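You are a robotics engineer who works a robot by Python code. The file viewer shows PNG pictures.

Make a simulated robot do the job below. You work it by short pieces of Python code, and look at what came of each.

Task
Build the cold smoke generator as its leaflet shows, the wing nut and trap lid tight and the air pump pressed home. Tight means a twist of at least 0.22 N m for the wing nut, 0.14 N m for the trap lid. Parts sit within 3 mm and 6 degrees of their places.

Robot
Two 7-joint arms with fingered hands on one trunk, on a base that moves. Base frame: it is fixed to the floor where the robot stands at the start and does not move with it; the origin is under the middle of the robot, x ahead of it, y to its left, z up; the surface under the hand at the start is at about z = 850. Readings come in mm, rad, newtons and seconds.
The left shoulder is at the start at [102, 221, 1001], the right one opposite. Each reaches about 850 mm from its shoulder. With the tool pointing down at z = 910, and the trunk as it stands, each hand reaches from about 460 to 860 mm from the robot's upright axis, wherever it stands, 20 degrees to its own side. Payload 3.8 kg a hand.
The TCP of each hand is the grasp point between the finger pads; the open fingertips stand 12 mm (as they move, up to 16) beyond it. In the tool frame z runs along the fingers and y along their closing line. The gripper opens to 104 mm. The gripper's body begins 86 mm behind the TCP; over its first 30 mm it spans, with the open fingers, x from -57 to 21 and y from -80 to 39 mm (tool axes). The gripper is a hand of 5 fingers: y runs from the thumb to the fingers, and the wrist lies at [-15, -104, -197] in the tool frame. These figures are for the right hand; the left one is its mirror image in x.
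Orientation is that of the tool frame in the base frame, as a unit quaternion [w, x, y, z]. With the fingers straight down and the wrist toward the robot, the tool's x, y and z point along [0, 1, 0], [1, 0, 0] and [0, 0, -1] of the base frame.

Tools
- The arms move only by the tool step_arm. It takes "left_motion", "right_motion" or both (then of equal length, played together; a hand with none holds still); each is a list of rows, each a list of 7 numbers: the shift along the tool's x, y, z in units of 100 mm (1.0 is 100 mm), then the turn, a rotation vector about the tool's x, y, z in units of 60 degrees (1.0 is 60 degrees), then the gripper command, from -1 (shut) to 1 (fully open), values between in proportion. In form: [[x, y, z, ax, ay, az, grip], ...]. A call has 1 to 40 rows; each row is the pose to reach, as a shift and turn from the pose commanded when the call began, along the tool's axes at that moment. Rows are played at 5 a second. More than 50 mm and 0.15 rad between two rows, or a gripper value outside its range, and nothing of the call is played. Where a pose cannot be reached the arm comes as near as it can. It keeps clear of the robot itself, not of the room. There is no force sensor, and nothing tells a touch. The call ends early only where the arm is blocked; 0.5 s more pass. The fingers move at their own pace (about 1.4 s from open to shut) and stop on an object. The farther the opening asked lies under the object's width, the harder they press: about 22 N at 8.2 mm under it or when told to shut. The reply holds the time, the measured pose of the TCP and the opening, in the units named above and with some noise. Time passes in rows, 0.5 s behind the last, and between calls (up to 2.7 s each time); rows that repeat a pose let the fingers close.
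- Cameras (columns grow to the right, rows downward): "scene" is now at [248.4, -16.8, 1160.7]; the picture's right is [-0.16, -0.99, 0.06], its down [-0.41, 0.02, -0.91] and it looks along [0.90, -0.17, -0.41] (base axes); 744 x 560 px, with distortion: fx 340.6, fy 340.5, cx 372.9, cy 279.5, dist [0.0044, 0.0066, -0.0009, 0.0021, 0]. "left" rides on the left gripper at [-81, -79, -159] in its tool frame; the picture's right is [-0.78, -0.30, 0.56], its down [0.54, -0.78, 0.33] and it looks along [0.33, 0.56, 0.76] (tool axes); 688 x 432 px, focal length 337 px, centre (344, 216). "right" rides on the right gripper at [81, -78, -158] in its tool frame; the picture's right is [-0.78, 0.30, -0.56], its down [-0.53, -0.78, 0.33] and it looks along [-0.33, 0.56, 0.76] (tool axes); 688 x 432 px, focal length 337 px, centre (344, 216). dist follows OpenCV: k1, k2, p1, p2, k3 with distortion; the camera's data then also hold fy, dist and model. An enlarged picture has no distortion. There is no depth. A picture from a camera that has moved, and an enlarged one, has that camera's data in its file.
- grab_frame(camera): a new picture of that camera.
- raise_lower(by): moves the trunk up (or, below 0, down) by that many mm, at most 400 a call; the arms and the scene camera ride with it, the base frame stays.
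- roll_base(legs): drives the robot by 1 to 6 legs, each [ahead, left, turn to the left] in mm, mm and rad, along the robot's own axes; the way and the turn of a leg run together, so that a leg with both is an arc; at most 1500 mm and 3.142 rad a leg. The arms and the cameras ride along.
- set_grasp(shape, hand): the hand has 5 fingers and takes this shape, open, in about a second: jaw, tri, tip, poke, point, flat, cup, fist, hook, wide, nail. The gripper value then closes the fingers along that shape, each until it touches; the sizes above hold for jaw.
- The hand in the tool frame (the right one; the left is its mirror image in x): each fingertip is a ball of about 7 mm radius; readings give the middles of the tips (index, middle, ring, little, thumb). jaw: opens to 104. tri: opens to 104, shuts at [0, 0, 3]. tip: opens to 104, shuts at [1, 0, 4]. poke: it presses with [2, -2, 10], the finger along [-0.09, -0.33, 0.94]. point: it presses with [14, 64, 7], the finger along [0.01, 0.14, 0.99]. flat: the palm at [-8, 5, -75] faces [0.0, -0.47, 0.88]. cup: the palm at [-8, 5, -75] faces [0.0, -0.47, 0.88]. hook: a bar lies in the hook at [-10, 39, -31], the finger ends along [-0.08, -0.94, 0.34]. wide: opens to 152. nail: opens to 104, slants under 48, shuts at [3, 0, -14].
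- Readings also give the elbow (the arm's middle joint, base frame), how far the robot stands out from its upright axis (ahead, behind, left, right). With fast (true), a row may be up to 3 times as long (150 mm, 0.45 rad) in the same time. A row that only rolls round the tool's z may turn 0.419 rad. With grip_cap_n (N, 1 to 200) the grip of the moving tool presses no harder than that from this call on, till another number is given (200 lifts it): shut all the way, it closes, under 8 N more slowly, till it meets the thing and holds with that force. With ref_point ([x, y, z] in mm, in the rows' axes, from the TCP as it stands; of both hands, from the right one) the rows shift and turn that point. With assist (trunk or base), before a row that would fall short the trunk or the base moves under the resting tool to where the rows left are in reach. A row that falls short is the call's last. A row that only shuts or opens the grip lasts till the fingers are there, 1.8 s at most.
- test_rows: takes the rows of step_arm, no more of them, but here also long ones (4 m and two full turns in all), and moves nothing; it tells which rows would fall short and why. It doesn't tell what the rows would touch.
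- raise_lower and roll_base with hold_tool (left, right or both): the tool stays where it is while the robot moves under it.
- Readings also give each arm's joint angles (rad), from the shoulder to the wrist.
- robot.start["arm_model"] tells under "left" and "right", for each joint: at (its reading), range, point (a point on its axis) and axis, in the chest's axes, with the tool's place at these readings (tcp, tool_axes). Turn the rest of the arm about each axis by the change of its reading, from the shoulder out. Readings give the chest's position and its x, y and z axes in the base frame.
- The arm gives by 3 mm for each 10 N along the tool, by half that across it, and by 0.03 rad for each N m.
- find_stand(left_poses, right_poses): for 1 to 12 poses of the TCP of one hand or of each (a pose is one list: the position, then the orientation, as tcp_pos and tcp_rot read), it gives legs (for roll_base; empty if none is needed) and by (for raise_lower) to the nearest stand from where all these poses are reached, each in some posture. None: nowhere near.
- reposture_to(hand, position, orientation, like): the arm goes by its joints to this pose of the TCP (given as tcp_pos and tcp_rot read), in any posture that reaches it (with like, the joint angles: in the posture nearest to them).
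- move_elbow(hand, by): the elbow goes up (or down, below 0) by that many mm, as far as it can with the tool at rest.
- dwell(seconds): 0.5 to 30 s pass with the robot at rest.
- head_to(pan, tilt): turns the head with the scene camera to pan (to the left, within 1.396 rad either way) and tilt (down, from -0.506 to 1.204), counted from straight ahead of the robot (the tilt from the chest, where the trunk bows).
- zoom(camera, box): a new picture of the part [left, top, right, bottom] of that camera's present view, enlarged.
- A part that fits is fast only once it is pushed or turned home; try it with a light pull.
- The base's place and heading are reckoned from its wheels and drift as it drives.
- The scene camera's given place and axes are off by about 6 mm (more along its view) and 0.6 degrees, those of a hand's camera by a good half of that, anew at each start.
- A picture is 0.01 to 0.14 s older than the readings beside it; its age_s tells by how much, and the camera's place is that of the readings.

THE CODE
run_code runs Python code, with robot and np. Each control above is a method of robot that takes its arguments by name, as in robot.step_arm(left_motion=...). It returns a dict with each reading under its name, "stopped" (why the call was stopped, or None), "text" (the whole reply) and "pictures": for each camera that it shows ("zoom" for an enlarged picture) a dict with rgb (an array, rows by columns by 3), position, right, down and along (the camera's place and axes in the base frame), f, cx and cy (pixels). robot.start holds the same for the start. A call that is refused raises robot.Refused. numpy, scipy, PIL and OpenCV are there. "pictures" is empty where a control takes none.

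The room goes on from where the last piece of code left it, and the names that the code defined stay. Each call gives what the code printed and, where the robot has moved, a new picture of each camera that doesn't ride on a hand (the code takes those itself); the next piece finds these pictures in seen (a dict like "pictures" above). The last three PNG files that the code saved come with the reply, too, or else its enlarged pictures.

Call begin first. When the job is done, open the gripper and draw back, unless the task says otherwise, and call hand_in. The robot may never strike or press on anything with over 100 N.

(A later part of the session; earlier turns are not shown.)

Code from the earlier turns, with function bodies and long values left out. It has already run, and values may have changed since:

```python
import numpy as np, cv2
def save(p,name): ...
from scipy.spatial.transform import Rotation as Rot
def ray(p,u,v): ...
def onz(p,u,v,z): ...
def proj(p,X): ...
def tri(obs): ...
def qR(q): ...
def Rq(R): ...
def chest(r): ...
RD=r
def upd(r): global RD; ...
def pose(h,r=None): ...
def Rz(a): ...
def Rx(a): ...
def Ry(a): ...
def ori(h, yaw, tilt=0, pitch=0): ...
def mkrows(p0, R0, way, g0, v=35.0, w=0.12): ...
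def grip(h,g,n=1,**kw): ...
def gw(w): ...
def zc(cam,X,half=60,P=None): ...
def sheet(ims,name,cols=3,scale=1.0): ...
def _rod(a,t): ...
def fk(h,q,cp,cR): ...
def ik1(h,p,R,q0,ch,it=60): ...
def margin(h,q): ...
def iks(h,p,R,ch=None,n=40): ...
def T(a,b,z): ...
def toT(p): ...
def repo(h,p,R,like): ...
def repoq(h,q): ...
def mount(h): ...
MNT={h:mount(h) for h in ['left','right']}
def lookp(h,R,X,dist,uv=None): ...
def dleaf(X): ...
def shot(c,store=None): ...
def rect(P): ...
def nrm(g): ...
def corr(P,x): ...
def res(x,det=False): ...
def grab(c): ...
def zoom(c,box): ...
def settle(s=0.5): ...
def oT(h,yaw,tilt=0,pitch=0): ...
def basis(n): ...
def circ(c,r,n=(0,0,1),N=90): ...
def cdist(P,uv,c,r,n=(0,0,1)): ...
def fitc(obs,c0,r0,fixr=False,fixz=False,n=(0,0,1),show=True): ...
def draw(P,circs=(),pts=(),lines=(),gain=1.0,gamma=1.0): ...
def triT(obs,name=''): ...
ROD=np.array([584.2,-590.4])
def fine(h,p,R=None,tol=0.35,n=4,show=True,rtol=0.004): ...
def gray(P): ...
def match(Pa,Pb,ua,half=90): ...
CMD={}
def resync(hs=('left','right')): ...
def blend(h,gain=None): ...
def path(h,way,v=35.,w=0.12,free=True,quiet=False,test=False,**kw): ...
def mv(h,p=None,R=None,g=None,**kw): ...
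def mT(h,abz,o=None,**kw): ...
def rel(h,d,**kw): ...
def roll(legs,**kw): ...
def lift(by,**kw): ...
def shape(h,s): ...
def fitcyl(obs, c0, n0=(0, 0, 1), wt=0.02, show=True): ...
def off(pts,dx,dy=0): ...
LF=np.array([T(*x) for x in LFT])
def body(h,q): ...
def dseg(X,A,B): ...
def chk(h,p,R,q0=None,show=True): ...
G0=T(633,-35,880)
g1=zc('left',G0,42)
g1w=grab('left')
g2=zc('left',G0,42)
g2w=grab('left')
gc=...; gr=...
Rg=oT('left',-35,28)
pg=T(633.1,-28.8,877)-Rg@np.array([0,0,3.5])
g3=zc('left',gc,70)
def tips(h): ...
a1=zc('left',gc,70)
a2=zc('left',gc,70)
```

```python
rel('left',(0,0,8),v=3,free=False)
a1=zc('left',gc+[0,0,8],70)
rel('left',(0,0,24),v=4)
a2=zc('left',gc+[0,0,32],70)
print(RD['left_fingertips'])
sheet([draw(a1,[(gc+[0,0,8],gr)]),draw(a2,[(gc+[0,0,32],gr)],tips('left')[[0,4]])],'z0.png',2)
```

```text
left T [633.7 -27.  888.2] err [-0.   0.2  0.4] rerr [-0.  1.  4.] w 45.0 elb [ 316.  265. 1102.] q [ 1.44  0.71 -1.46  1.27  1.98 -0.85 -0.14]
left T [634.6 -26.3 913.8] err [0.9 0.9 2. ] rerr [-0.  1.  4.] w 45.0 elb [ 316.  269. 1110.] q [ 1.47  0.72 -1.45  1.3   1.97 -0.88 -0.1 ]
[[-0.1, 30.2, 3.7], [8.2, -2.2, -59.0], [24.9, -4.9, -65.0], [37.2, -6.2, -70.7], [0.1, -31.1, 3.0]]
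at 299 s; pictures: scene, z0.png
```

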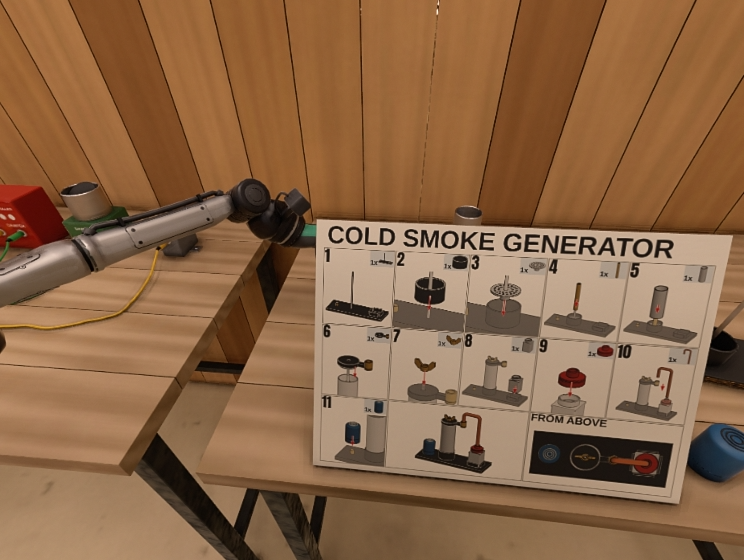

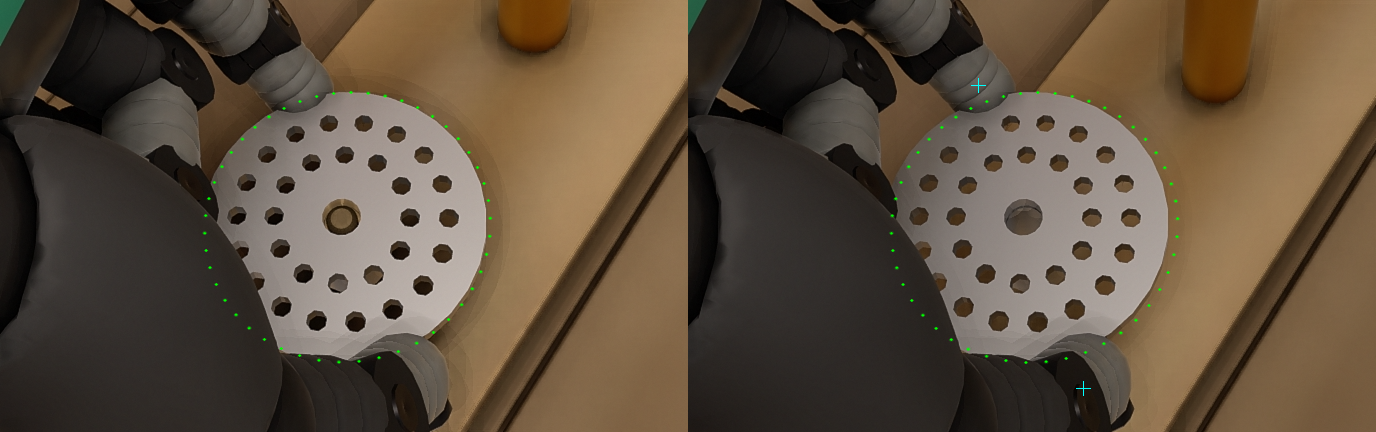

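```python
rel('left',(0,60,130),v=20)
chk('left',T(600,60,1240),oT('left',-10,28));
mT('left',(610,60,1240),(-35,28),v=25)
mT('left',(600,60,1240),(10,28),v=25,w=0.08)
a2=zc('left',CMD['left'][0],70);save(a2,'z0.png')
print(RD['left_fingertips'])
```

```text
left T [ 632.4   33.2 1044.2] err [-1.5  0.3  2. ] rerr [-3.  2.  1.] w 45.5 elb [ 304.  293. 1156.] q [ 1.66  0.82 -1.35  1.28  2.03 -1.16 -0.07]
ik True [ 2.06  0.92 -1.34  1.44  1.85 -1.33  0.59] m 0.68 elb [ 266.  312. 1235.] wr [ 516.  182. 1407.] leaf (147, 'tips') {}
left T [ 611.4   58.8 1238.7] err [ 1.4 -1.2 -1.3] rerr [ 5.  3. -3.] w 45.5 elb [ 307.  261. 1240.] q [ 2.01  0.71 -1.28  1.01  2.07 -1.54  0.02]
left T [ 600.    59.3 1240.9] err [-0.  -0.7  0.9] rerr [-1. -4.  1.] w 45.5 elb [ 250.  318. 1250.] q [ 2.16  0.97 -1.45  1.63  1.63 -1.3   1.06]
[[-0.1, 30.2, 3.7], [8.2, -2.2, -59.0], [25.4, -4.4, -65.9], [37.4, -5.5, -70.6], [-0.8, -30.4, 3.4]]
at 306 s; pictures: scene, z0.png
```

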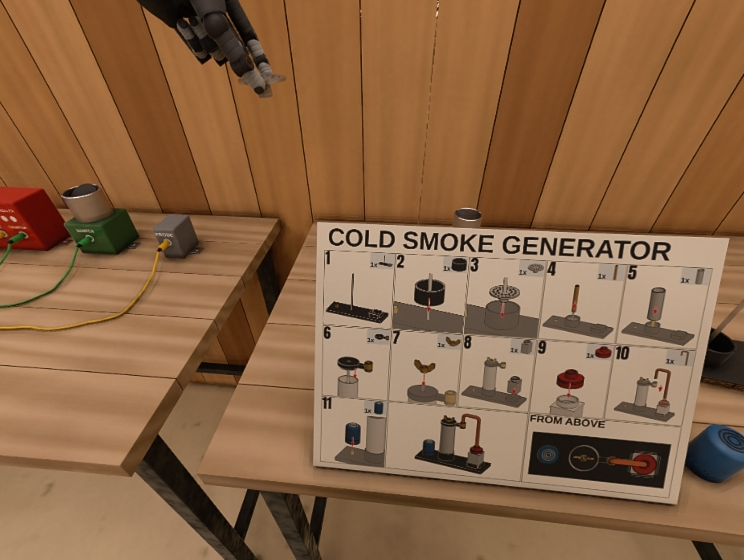

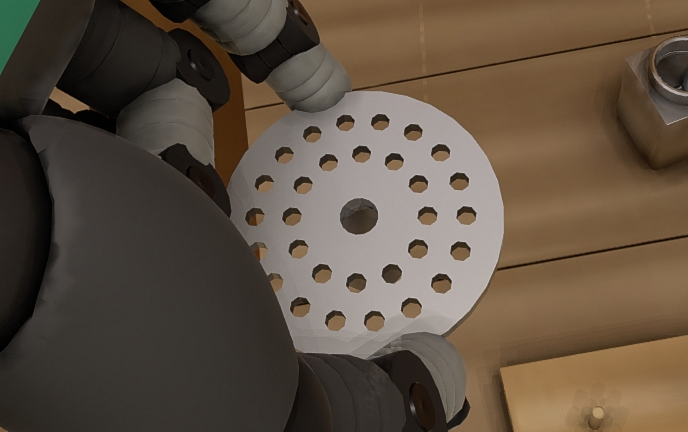

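```python
roll([[0,-610,0]])
upd(robot.head_to(pan=0.1,tilt=0.4));settle()
S=grab('scene')
print(toT(RD['left_tcp_pos']),toT(RD['right_tcp_pos']),toT(RD['left_elbow']),toT(RD['right_elbow']),RD['left_gripper_width'])
Zt=zc('scene',T(*ROD,1049),47,S);Zb=zc('scene',T(*ROD,880),47,S);Zg=zc('scene',CMD['left'][0],47,S)
sheet([Zt,Zb,Zg],'z0.png',2)
```

```text
robot T [  41.618 -739.309    0.331] [614.0, 372.0, 515.0, 534.0]
[ 603.304 -551.962 1242.   ] [  462.048 -1012.37   1328.2  ] [ 252.786 -290.997 1248.   ] [  248.52  -1196.799  1229.8  ] 45.4
at 312 s; pictures: scene, z0.png
```

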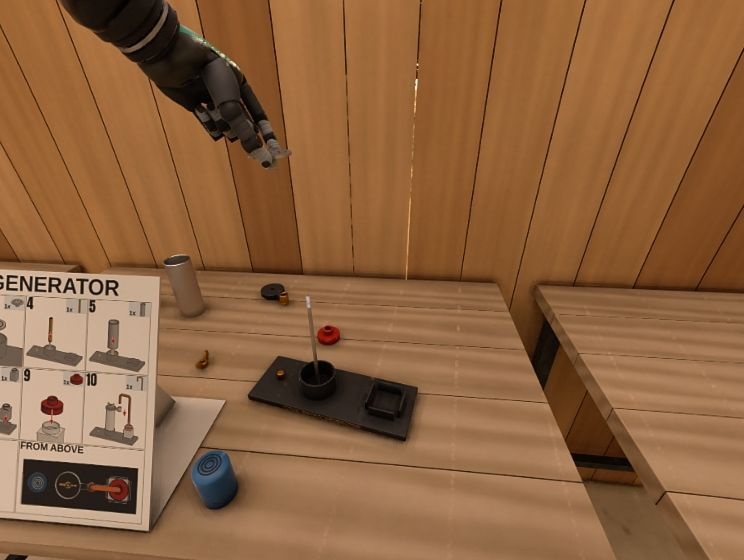

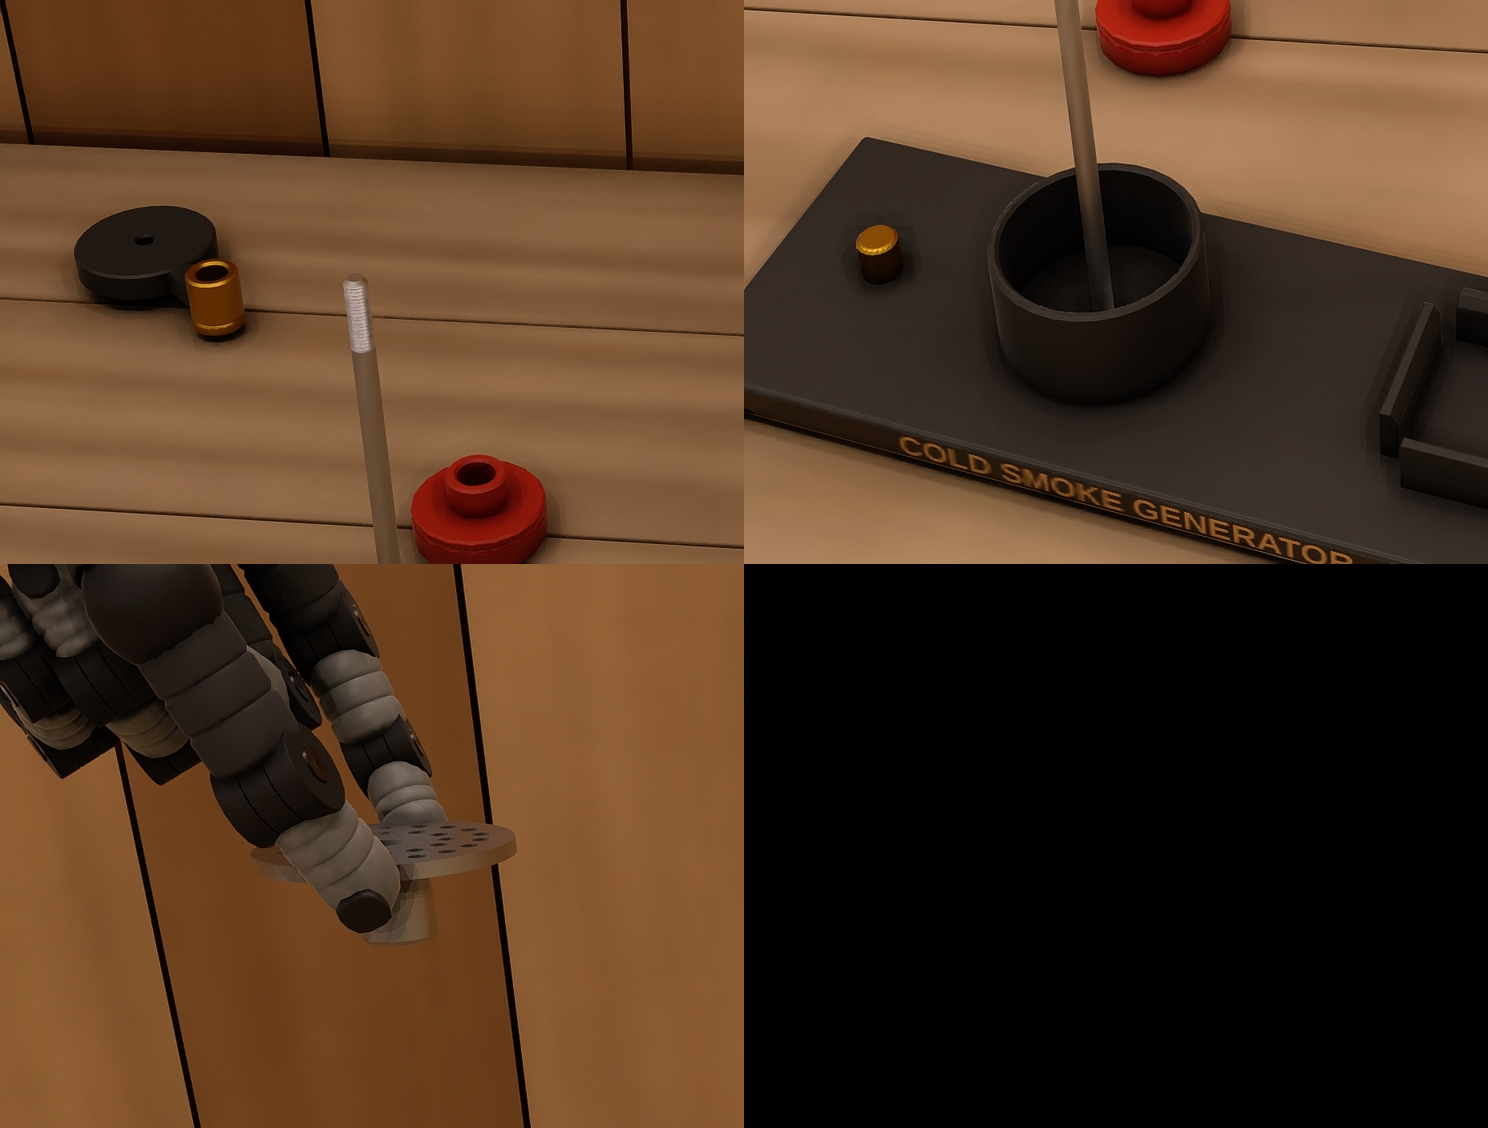

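```python
rt=onz(Zt,355,278,1049.2);print('rod',toT(rt))
cc,_=fitc([(Zb,off([(1110,163),(989,255),(1204,225),(1085,321),(1030,182),(1180,182),(1170,293),(1010,298)],744))],T(*ROD,893.3),29.75,fixr=True,fixz=True)
ROD=(toT(rt)[:2]*0.6+toT(cc)[:2]*0.4);print(ROD)
tr=toT(onz(S,160,277,1127));br=toT(onz(S,149,530,853));print(tr,br)
def setleaf(tr,br):
    global LF
    LF=np.array([T(tr[0],tr[1]+415,1130),T(tr[0],tr[1],1130),T(br[0],br[1],853),T(br[0],br[1]+420,853)])
setleaf([490,br[1]],br)
OBST={'rod':((*ROD,862),(*ROD,1049),3),'pump':((410,-498,850),(410,-498,895),25)}
for yaw in [10,25,35]:
    for z in [1090,905]: chk('left',T(*ROD,z),oT('left',yaw,28))
for o in [(20,80,0),(20,65,0),(10,70,0)]:
    R=oT('right',*o);p=lookp('right',R,T(*ROD,1055),300,(170,190));print(toT(p),toT(p+R@MNT['right'][0]));chk('right',p,R)
```

```text
rod [ 584.851 -585.861 1049.2  ]
circle T [ 588.09 -585.48  893.3 ] dia 59.50 rms 0.69
[ 586.146 -585.708]
[ 487.616 -452.541 1127.   ] [ 358.432 -435.522  853.   ]
ik True [ 1.96  1.1  -1.59  1.98  1.37 -1.04  1.3 ] m 0.53 elb [ 237. -269. 1201.] wr [ 465. -500. 1257.] leaf (73, 'palm') {'rod': (50, 'tips'), 'pump': (215, 'tips')}
ik True [ 1.65  1.1  -1.78  1.99  0.89 -0.71  1.54] m 0.52 elb [ 242. -269. 1147.] wr [ 465. -500. 1072.] leaf (14, 'fore') {'rod': (8, 'palm'), 'pump': (95, 'palm')}
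ik True [ 2.03  1.05 -1.65  2.06  1.19 -1.19  1.69] m 0.46 elb [ 246. -277. 1213.] wr [ 447. -534. 1257.] leaf (82, 'palm') {'rod': (50, 'tips'), 'pump': (222, 'tips')}
ik True [ 1.69  1.05 -1.83  2.06  0.68 -0.94  1.96] m 0.45 elb [ 255. -278. 1151.] wr [ 447. -534. 1072.] leaf (39, 'fore') {'rod': (8, 'palm'), 'pump': (89, 'palm')}
ik True [ 2.06  1.   -1.68  2.07  1.12 -1.32  1.91] m 0.44 elb [ 257. -287. 1223.] wr [ 440. -559. 1257.] leaf (89, 'palm') {'rod': (50, 'tips'), 'pump': (227, 'tips')}
ik True [ 1.71  0.98 -1.85  2.08  0.63 -1.11  2.18] m 0.43 elb [ 270. -289. 1154.] wr [ 440. -559. 1072.] leaf (54, 'fore') {'rod': (8, 'palm'), 'pump': (89, 'palm')}
[ 586.924 -724.067  965.148] [ 563.111 -884.228 1073.697]
ik True [ 0.86  0.65 -0.88  1.5   2.23 -0.67  0.13] m 0.64 elb [  275. -1116.   990.] wr [ 556. -945.  985.] leaf (317, 'tips') {'rod': (115, 'tips'), 'pump': (247, 'tips')}
[ 593.36  -741.748 1001.929] [ 558.279 -870.951 1143.625]
ik True [ 1.07  0.76 -0.97  1.61  1.95 -0.71  0.42] m 0.91 elb [  291. -1140.  1039.] wr [ 558. -951. 1072.] leaf (330, 'tips') {'rod': (134, 'tips'), 'pump': (276, 'tips')}
[ 565.252 -735.517  989.136] [ 510.341 -868.417 1120.757]
ik True [ 1.01  0.9  -1.09  1.86  1.75 -0.37  0.74] m 0.66 elb [  260. -1172.  1044.] wr [ 495. -941. 1043.] leaf (310, 'tips') {'rod': (129, 'tips'), 'pump': (247, 'tips')}
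at 312 s; pictures: none, as the robot has not moved
```

```python
R=oT('right',20,75);p=lookp('right',R,T(*ROD,1055),330,(170,190));print(toT(p))
mv('right',p+T(-20,-80,130),R)
mv('right',p,R)
Rg=oT('left',35,28)
pg=T(*ROD,1049+19+22)-Rg@np.array([0,0,3.5])
mv('left',pg+[0,0,110],Rg,v=20,w=0.08)
mv('left',pg,Rg,v=20);settle()
X=T(*ROD,1072)
Z1=zc('scene',X,47);Z2=zc('right',X,45);Z3=zc('left',X+[0,0,18],70)
sheet([Z1,Z2,Z3],'z0.png',2)
```

```text
[ 587.039 -760.561  981.083]
right T [ 566.2 -843.5 1109.6] err [-0.9 -3.  -1.5] rerr [-0.  5.  2.] w 82.7 elb [  244. -1200.  1070.] q [ 1.06  1.02 -0.78  1.7   2.32 -0.86  0.39]
right T [ 586.9 -759.5  982.4] err [-0.1  1.1  1.3] rerr [ 1. -5. -4.] w 82.7 elb [  269. -1140.  1014.] q [ 0.92  0.75 -0.89  1.55  2.2  -0.7   0.19]
left T [ 584.9 -585.9 1205. ] err [-0.3 -1.6  1.9] rerr [ 4. -7.  1.] w 45.2 elb [ 260. -305. 1260.] q [ 2.21  0.91 -1.53  1.89  1.33 -1.48  1.75]
left T [ 585.4 -584.4 1092.7] err [ 0.2 -0.  -0.4] rerr [ 0.  2. -1.] w 45.1 elb [ 256. -285. 1223.] q [ 2.11  1.   -1.7   2.07  1.15 -1.32  1.9 ]
at 320 s; pictures: scene, z0.png
```

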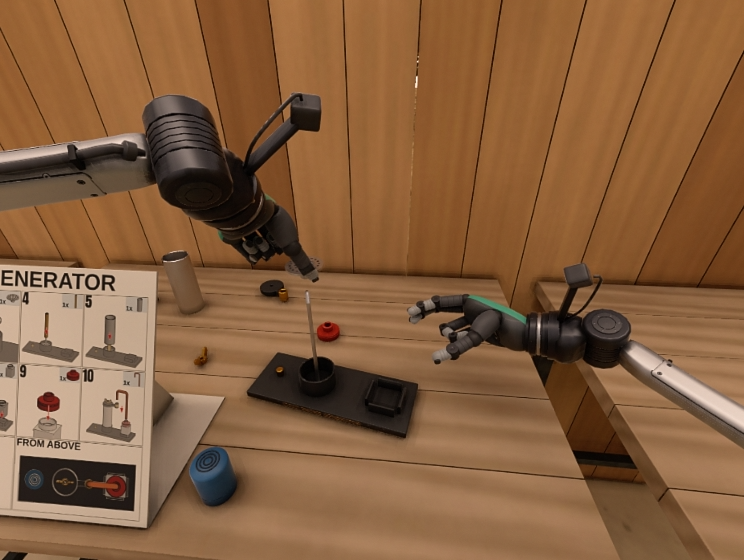

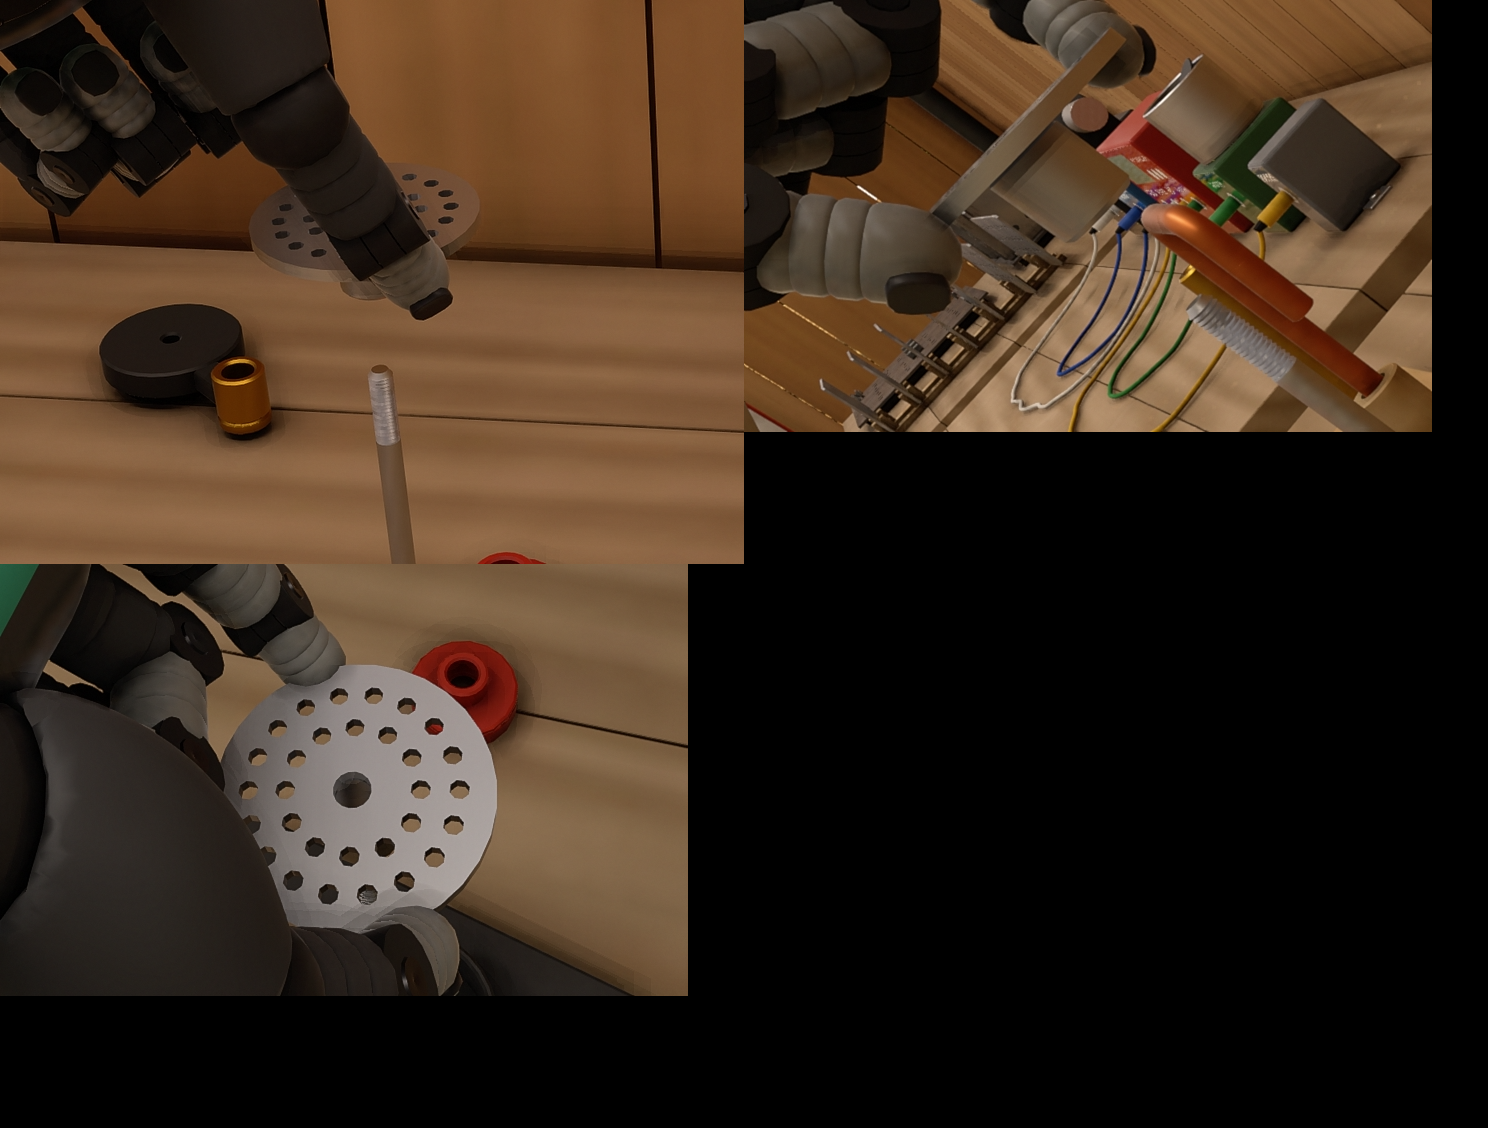

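```python
def up(P,X,mm=90,size=(600,600)):
    # upright virtual view centred on X; mm = height of field at X
    o=np.array(P['position']);a=np.array(X,float)-o;d=np.linalg.norm(a);a/=d
    r=np.cross(a,[0,0,1.]);r/=np.linalg.norm(r);dn=np.cross(a,r);W,H=size;f=H*d/mm
    Q=dict(position=o,right=r,down=dn,along=a,f=f,cx=W/2,cy=H/2,cam=P.get('cam'))
    K1=np.array([[P['f'],0,P['cx']],[0,P['f'],P['cy']],[0,0,1]]);K2=np.array([[f,0,W/2],[0,f,H/2],[0,0,1]])
    Hm=K1@np.array([P['right'],P['down'],P['along']])@np.array([r,dn,a]).T@np.linalg.inv(K2)
    Q['rgb']=cv2.warpPerspective(P['rgb'].astype(np.uint8),Hm,(W,H),flags=cv2.INTER_CUBIC|cv2.WARP_INVERSE_MAP);return Q
def view(cam,X,mm=90,size=(600,600)):
    P=grab(cam);d=np.linalg.norm(np.array(X)-P['position']);c=proj(P,X)[0]
    k=1+((c[0]-P['cx'])**2+(c[1]-P['cy'])**2)/P['f']**2
    half=max(mm/2*P['f']/d*k*(1.05 if cam=='scene' else 1.25),P['rgb'].shape[0]/12)
    half=min(half,P['rgb'].shape[0]/2)
    return up(zc(cam,X,half,P),X,mm,size)
V1=view('scene',X,80);V2=view('right',X,80)
sheet([V1,V2],'z0.png',2)
```

```text
at 320 s; pictures: z0.png
```

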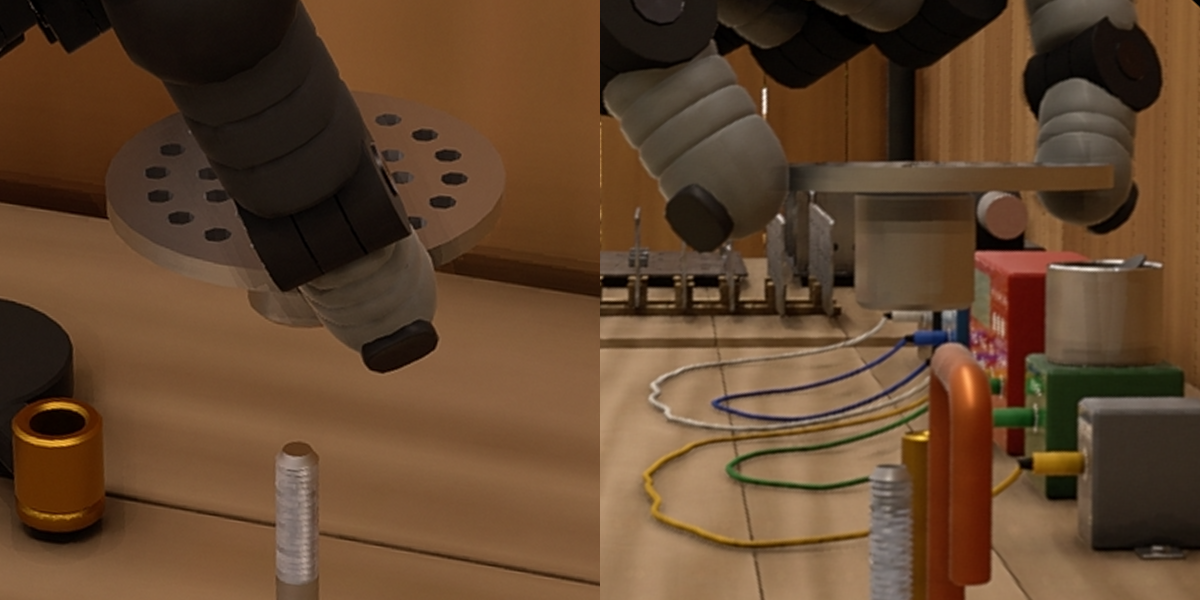

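```python
c,n=fitcyl([(V1,0,25.9,[(106,190),(505,172),(355,92),(170,117),(200,266),(470,236)]),(V1,-18.8,8,[(249,298),(300,327)]),
 (V2,0,25.9,[(513,166),(300,162)]),(V2,-18.8,0,[(315,305)]),
 (Z3,0,0,[(352,226)]),(Z3,0,25.9,off([(496,795),(370,665),(455,700),(465,885),(245,725)],0,564))],T(*ROD,1090))
rt=triT([(V1,297,449),(V2,290,467)],'rod')
hb=triT([(V1,307,298),(V2,315,305)],'hub bottom');print(toT(c-18.8*n))
sheet([draw(V1,[(c,25.9,n),(c-18.8*n,8,n)],[rt]),draw(V2,[(c,25.9,n),(c-18.8*n,8,n)],[rt])],'z0.png',2)
```

```text
cyl T [ 586.1  -587.29 1089.88] tilt deg (a,b) [-1.27  0.2 ] rms 1.02
rod [ 584.79 -585.75 1049.51] [0.02 0.02]
hub bottom [ 588.12 -586.01 1071.33] [0.01 0.01]
[ 586.521 -587.358 1071.085]
at 320 s; pictures: z0.png
```

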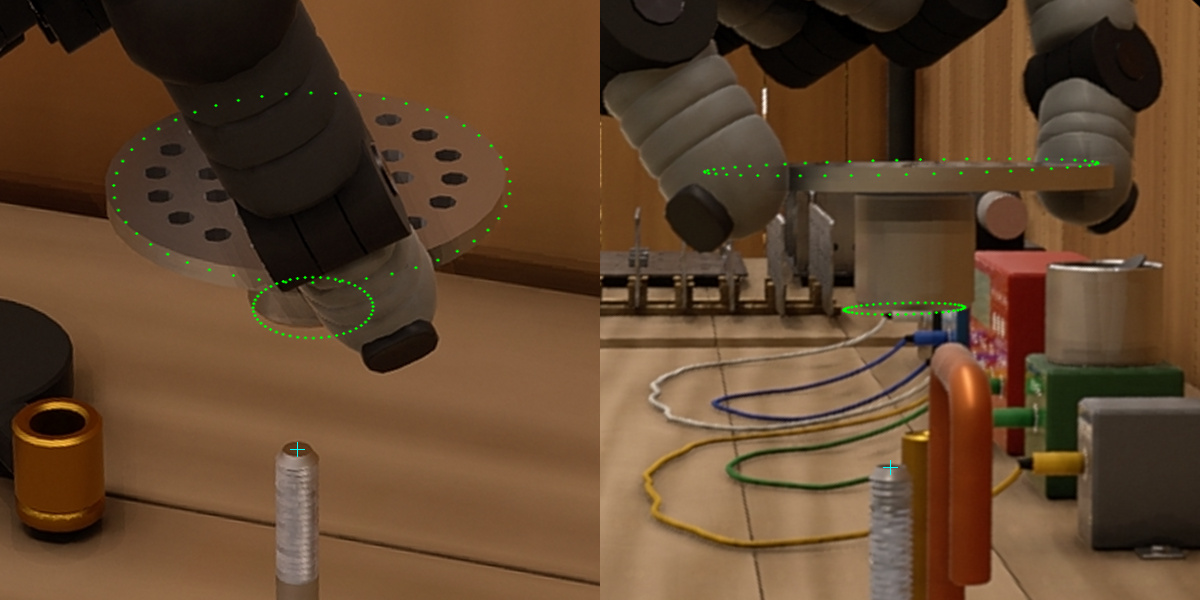

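```python
c,n=fitcyl([(V1,0,26.2,[(106,190),(505,172),(355,92),(170,117),(200,266),(470,236)]),(V1,-18.8,8,[(249,298),(300,327)]),
 (V2,0,26.2,[(513,166),(300,162),(400,163),(400,167)]),(V2,-18.8,0,[(315,305)])],T(*ROD,1090))
def align(h,pt,n,target,ntarget=(0,0,1),gain=1.0,**kw):
    # rigidly move the held part so that point pt goes to target and axis n to ntarget
    p,R,_=CMD[h];ax=np.cross(n,ntarget);s=np.linalg.norm(ax)
    dR=Rot.from_rotvec(ax/s*np.arcsin(s)*gain).as_matrix() if s>1e-9 else np.eye(3)
    return mv(h,np.array(target)+dR@(p-pt),dR@R,**kw)
hb=c-18.8*n;print(toT(hb))
align('left',hb,n,rt+[0,0,4],v=6,w=0.02)
X=rt+[0,0,10]
V1=view('scene',X,70);V2=view('right',X,70)
sheet([V1,V2],'z0.png',2)
```

```text
cyl T [ 587.77 -585.99 1089.71] tilt deg (a,b) [-0.96  1.06] rms 0.32
[ 588.085 -586.336 1070.919]
left T [ 583.8 -583.6 1075.2] err [ 1.4  0.6 -0.4] rerr [-0. -2. -2.] w 45.1 elb [ 256. -287. 1221.] q [ 2.09  1.   -1.71  2.09  1.12 -1.32  1.91]
at 321 s; pictures: scene, z0.png
```

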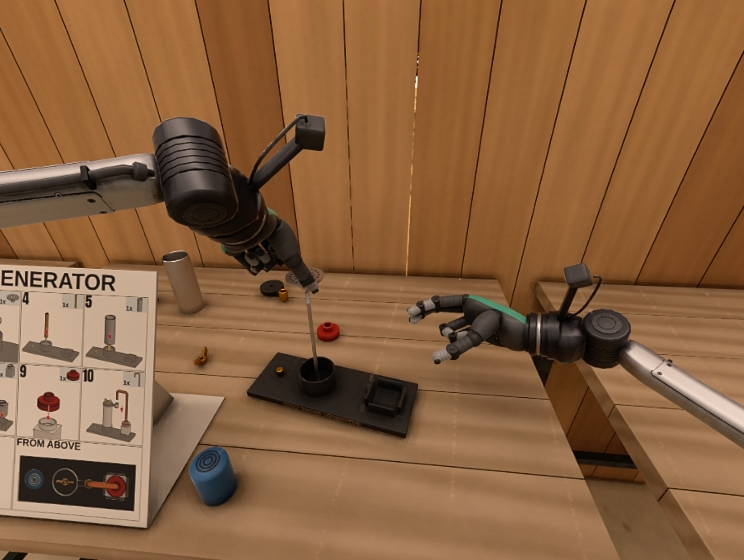

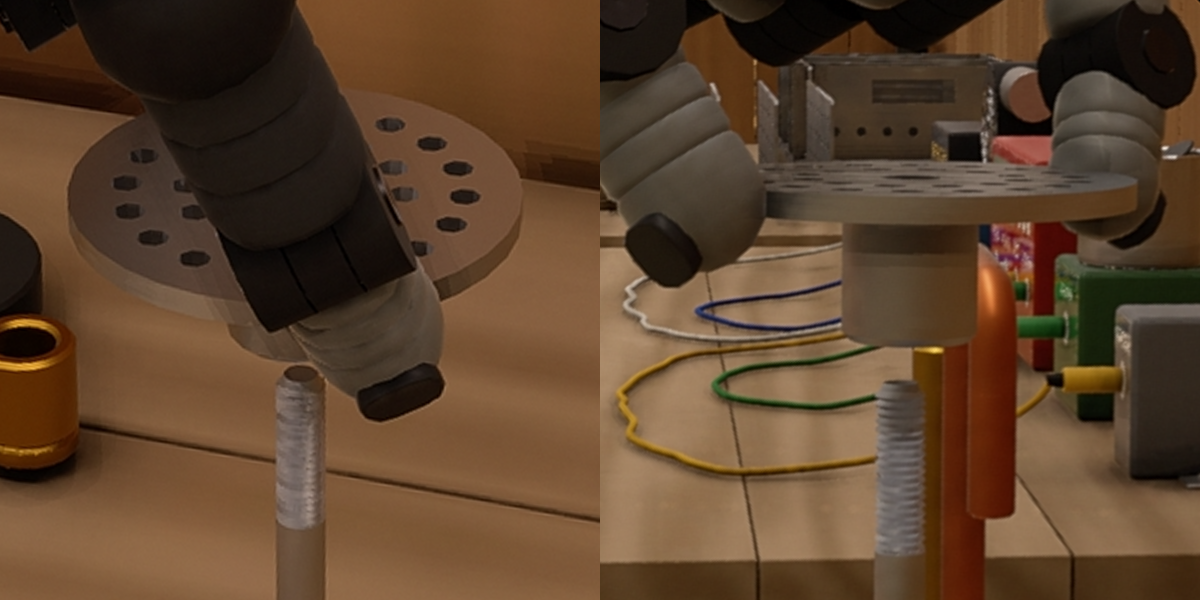

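```python
def lat(*vs):
    # vs: (V, X, dx px = target - part) -> horizontal move (table axes)
    A=[];b=[]
    for V,X,dx in vs:
        A.append(toT(V['right'])[:2]);b.append(dx*np.linalg.norm(np.array(X)-V['position'])/V['f'])
    d=np.linalg.lstsq(np.array(A),np.array(b),rcond=None)[0];print('lat',d.round(2));return d
d=lat((V1,X,4.5),(V2,X,-9.5))
rel('left',(*d,-2))
V1=view('scene',X,70);V2=view('right',X,70)
sheet([V1,V2],'z0.png',2)
```

```text
lat [-1.19 -0.97]
left T [ 582.8 -585.5 1073.9] err [ 1.3 -0.4  0.4] rerr [-0. -1. -1.] w 45.1 elb [ 256. -287. 1221.] q [ 2.08  1.   -1.71  2.09  1.12 -1.32  1.92]
at 321 s; pictures: scene, z0.png
```

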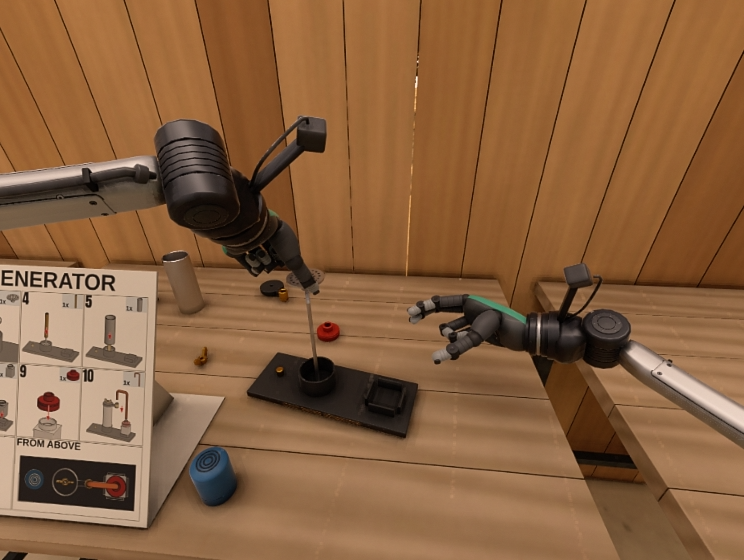

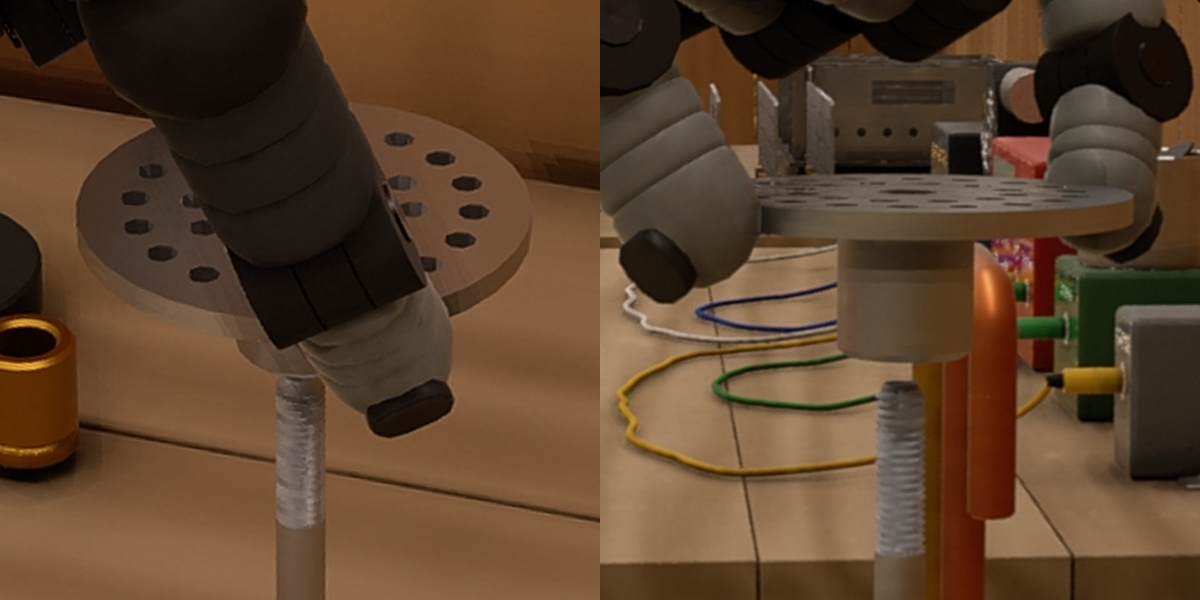

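```python
rel('left',(-0.5,0.3,-1),free=False)
rel('left',(0,0,-9),v=2,free=False)
V1=view('scene',X-[0,0,8],70);V2=view('right',X-[0,0,8],70)
sheet([V1,V2],'z0.png',2)
```

```text
left T [ 581.9 -585.7 1072.8] err [ 0.7 -0.9  0.2] rerr [-0. -1. -1.] w 45.1 elb [ 256. -287. 1221.] q [ 2.08  1.   -1.71  2.09  1.12 -1.32  1.92]
left T [ 581.6 -585.7 1065.9] err [ 0.3 -0.9  2.3] rerr [-0. -1. -1.] w 45.1 elb [ 258. -286. 1215.] q [ 2.06  1.   -1.72  2.1   1.09 -1.31  1.93]
at 323 s; pictures: scene, z0.png
```

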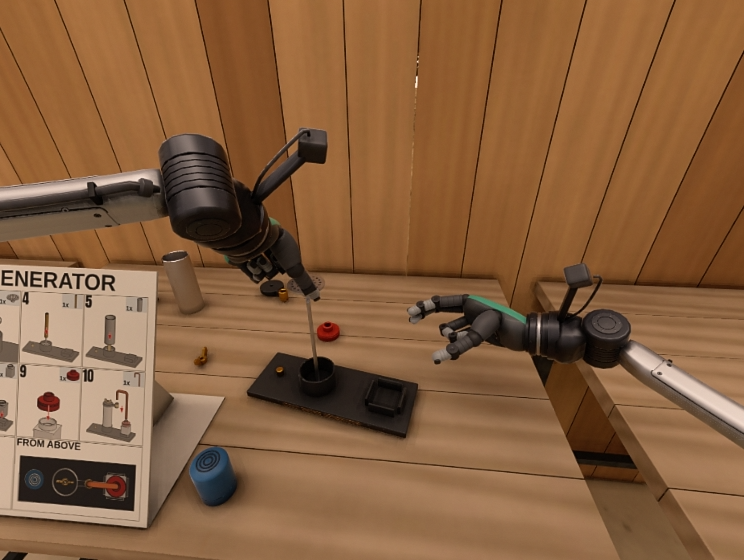

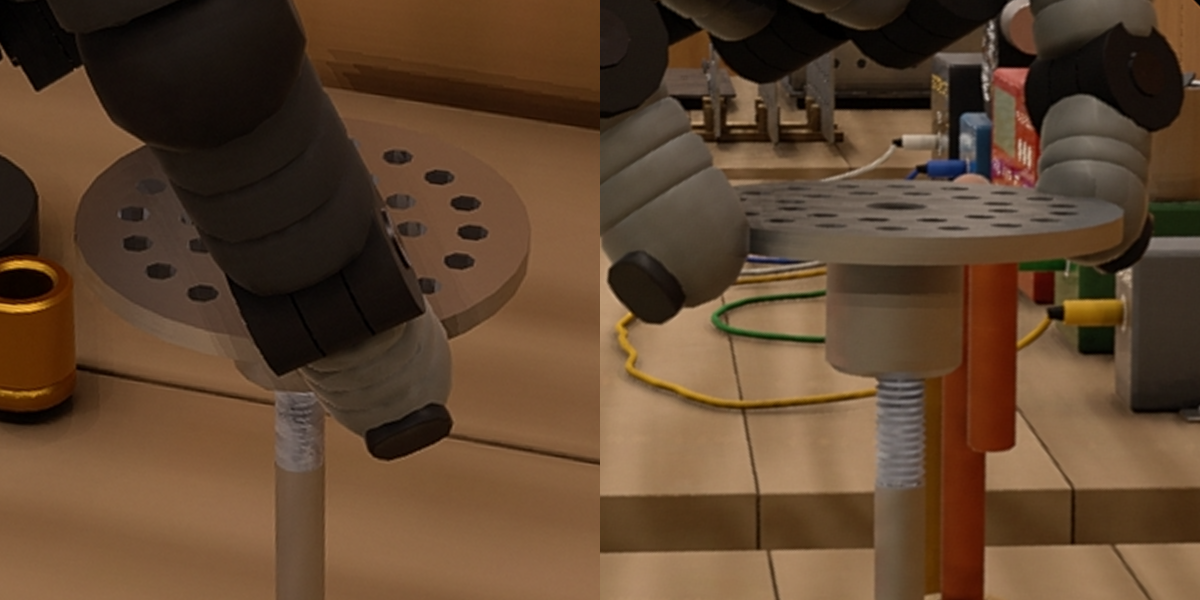

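```python
rel('left',(0.6,0.2,-20),v=3,free=False)
ims=[view('right',T(*ROD,1035),70,(450,450)),view('scene',T(*ROD,1035),70,(450,450))]
rel('left',(0,0,-50),v=5,free=False)
ims+=[view('right',T(*ROD,985),70,(450,450)),view('scene',T(*ROD,985),70,(450,450))]
chk('left',*pose('left'))
sheet(ims,'z0.png',2)
```

```text
left T [ 582.4 -586.2 1043.2] err [ 0.5 -1.5 -0.4] rerr [-0. -1. -1.] w 45.1 elb [ 261. -285. 1209.] q [ 2.03  1.   -1.74  2.12  1.04 -1.28  1.96]
left T [ 581.  -585.5  994.5] err [-0.8 -0.9  0.9] rerr [-0. -1. -1.] w 45.1 elb [ 260. -281. 1194.] q [ 1.97  1.01 -1.82  2.14  0.92 -1.22  2.04]
ik True [ 1.97  1.   -1.82  2.13  0.92 -1.22  2.04] m 0.38 elb [ 263. -284. 1192.] wr [ 438. -562. 1164.] leaf (79, 'flange') {'rod': (8, 'palm'), 'pump': (155, 'palm')}
at 327 s; pictures: scene, z0.png
```

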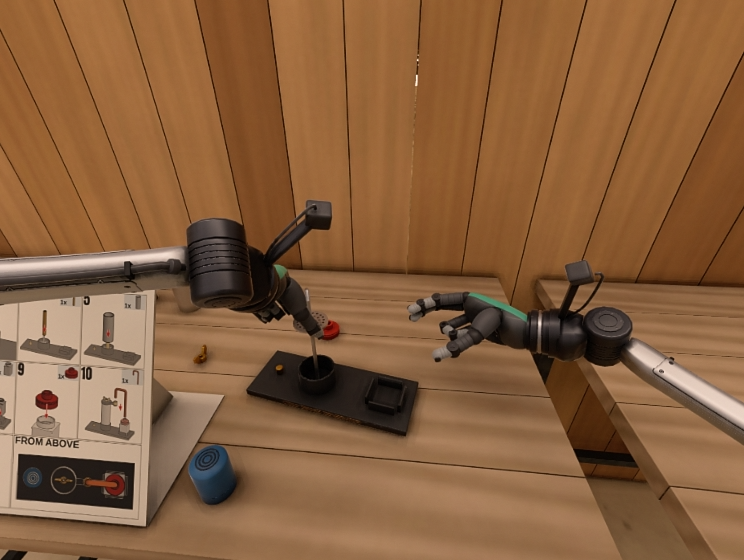

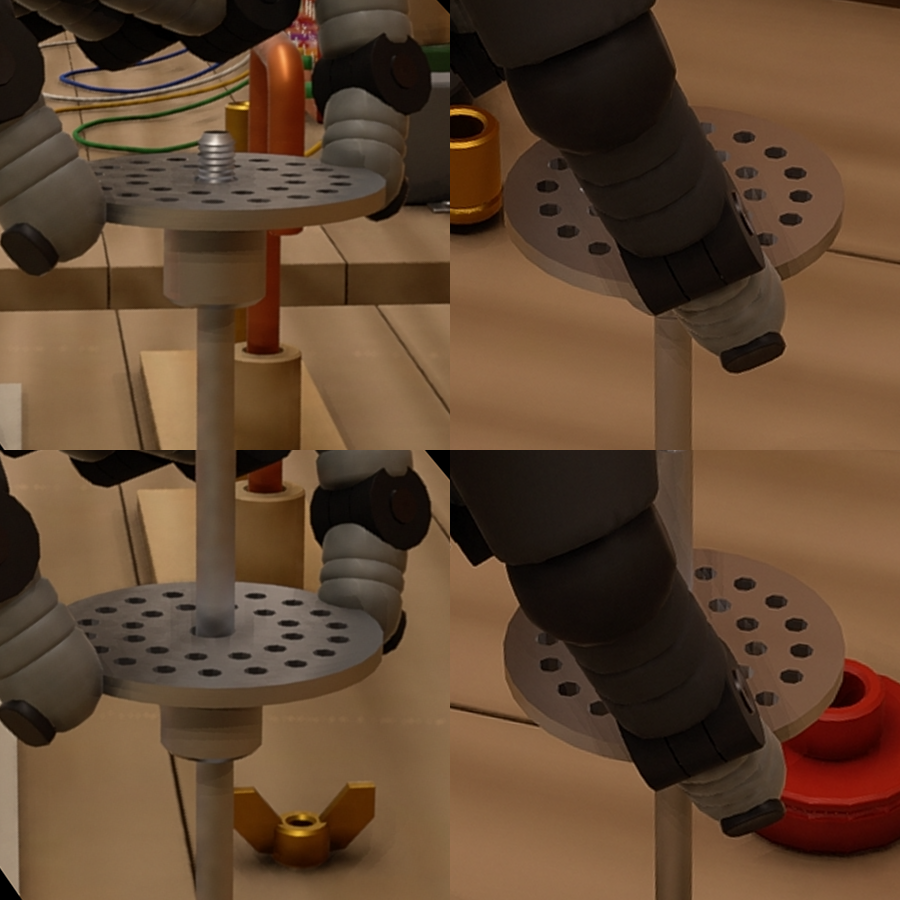

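```python
rel('left',(0.7,0,-45),v=5,free=False)
ims=[view('right',T(*ROD,935),90,(450,450))]
chk('left',*pose('left'))
mv('left',np.r_[CMD['left'][0][:2],914],v=5,free=False)
chk('left',*pose('left'))
ims+=[view('right',T(*ROD,900),90,(450,450)),view('scene',T(*ROD,900),90,(450,450)),zc('left',T(*ROD,905),70)]
sheet(ims,'z0.png',2)
```

```text
left T [ 582.4 -585.8  949.1] err [-0.2 -1.2  0.5] rerr [-0. -1. -1.] w 45.0 elb [ 265. -288. 1179.] q [ 1.85  0.99 -1.86  2.12  0.78 -1.17  2.11]
ik True [ 1.85  0.99 -1.86  2.12  0.78 -1.17  2.11] m 0.40 elb [ 268. -287. 1179.] wr [ 439. -562. 1119.] leaf (69, 'fore') {'rod': (7, 'palm'), 'pump': (119, 'palm')}
left T [ 583.2 -585.8  915.3] err [ 0.6 -1.2  1.3] rerr [-0. -1. -1.] w 45.0 elb [ 267. -289. 1164.] q [ 1.78  0.98 -1.88  2.1   0.69 -1.13  2.15]
ik True [ 1.77  0.97 -1.88  2.09  0.69 -1.13  2.16] m 0.42 elb [ 272. -290. 1164.] wr [ 440. -562. 1085.] leaf (59, 'fore') {'rod': (7, 'palm'), 'pump': (96, 'palm')}
at 331 s; pictures: scene, z0.png
```

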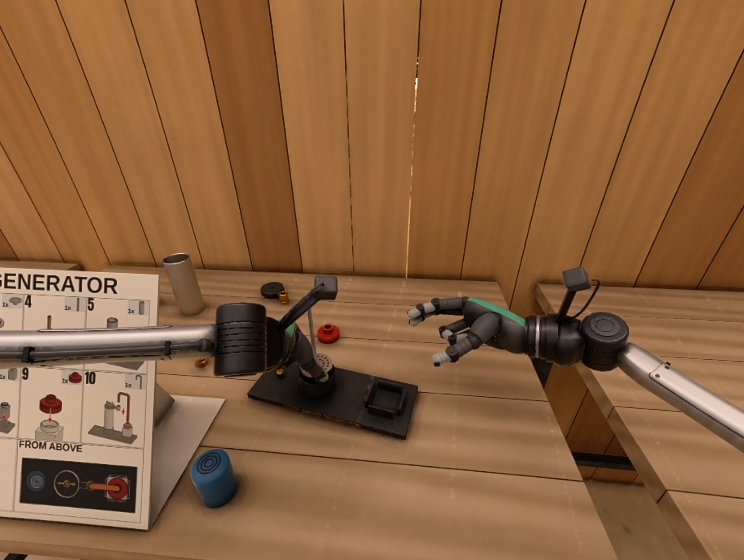

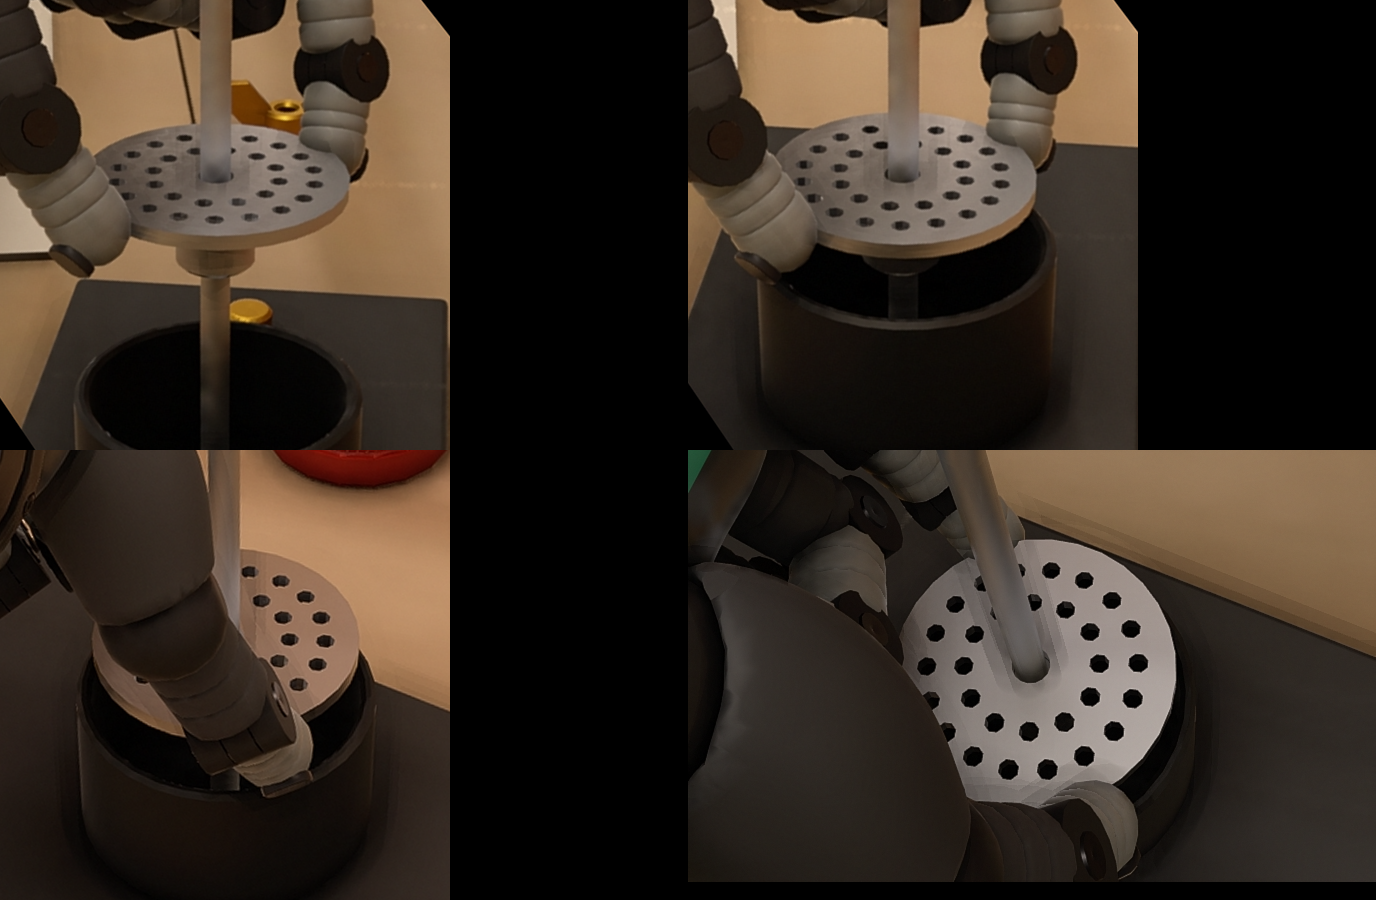

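```python
rel('left',(0.5,0.3,-5),v=2,free=False)
grip('left',gw(70))
ims=[view('right',T(*ROD,890),90,(450,450))]
R=CMD['left'][1]
mv('left',CMD['left'][0]-R[:,2]*40+[0,0,10],v=10)
ims+=[zc('left',T(*ROD,890),60),view('scene',T(*ROD,890),90,(450,450))]
sheet(ims,'z0.png',2)
```

```text
left T [ 582.8 -586.4  908.3] err [-0.2 -2.1 -0.7] rerr [-0. -1. -1.] w 45.0 elb [ 270. -290. 1161.] q [ 1.76  0.98 -1.88  2.09  0.67 -1.13  2.16]
left w 69.2 [[-0.1, 40.7, 3.4], [8.8, -4.8, -48.0], [25.6, -6.7, -55.8], [36.6, -7.7, -61.6], [-0.3, -42.8, 2.7]] [736.8, -375.4, 907.9]
left T [ 573.  -570.6  955.9] err [ 0.1 -1.1  1.1] rerr [-0. -1. -1.] w 69.2 elb [ 249. -277. 1178.] q [ 1.88  1.07 -1.86  2.17  0.8  -1.17  2.07]
at 336 s; pictures: scene, z0.png
```

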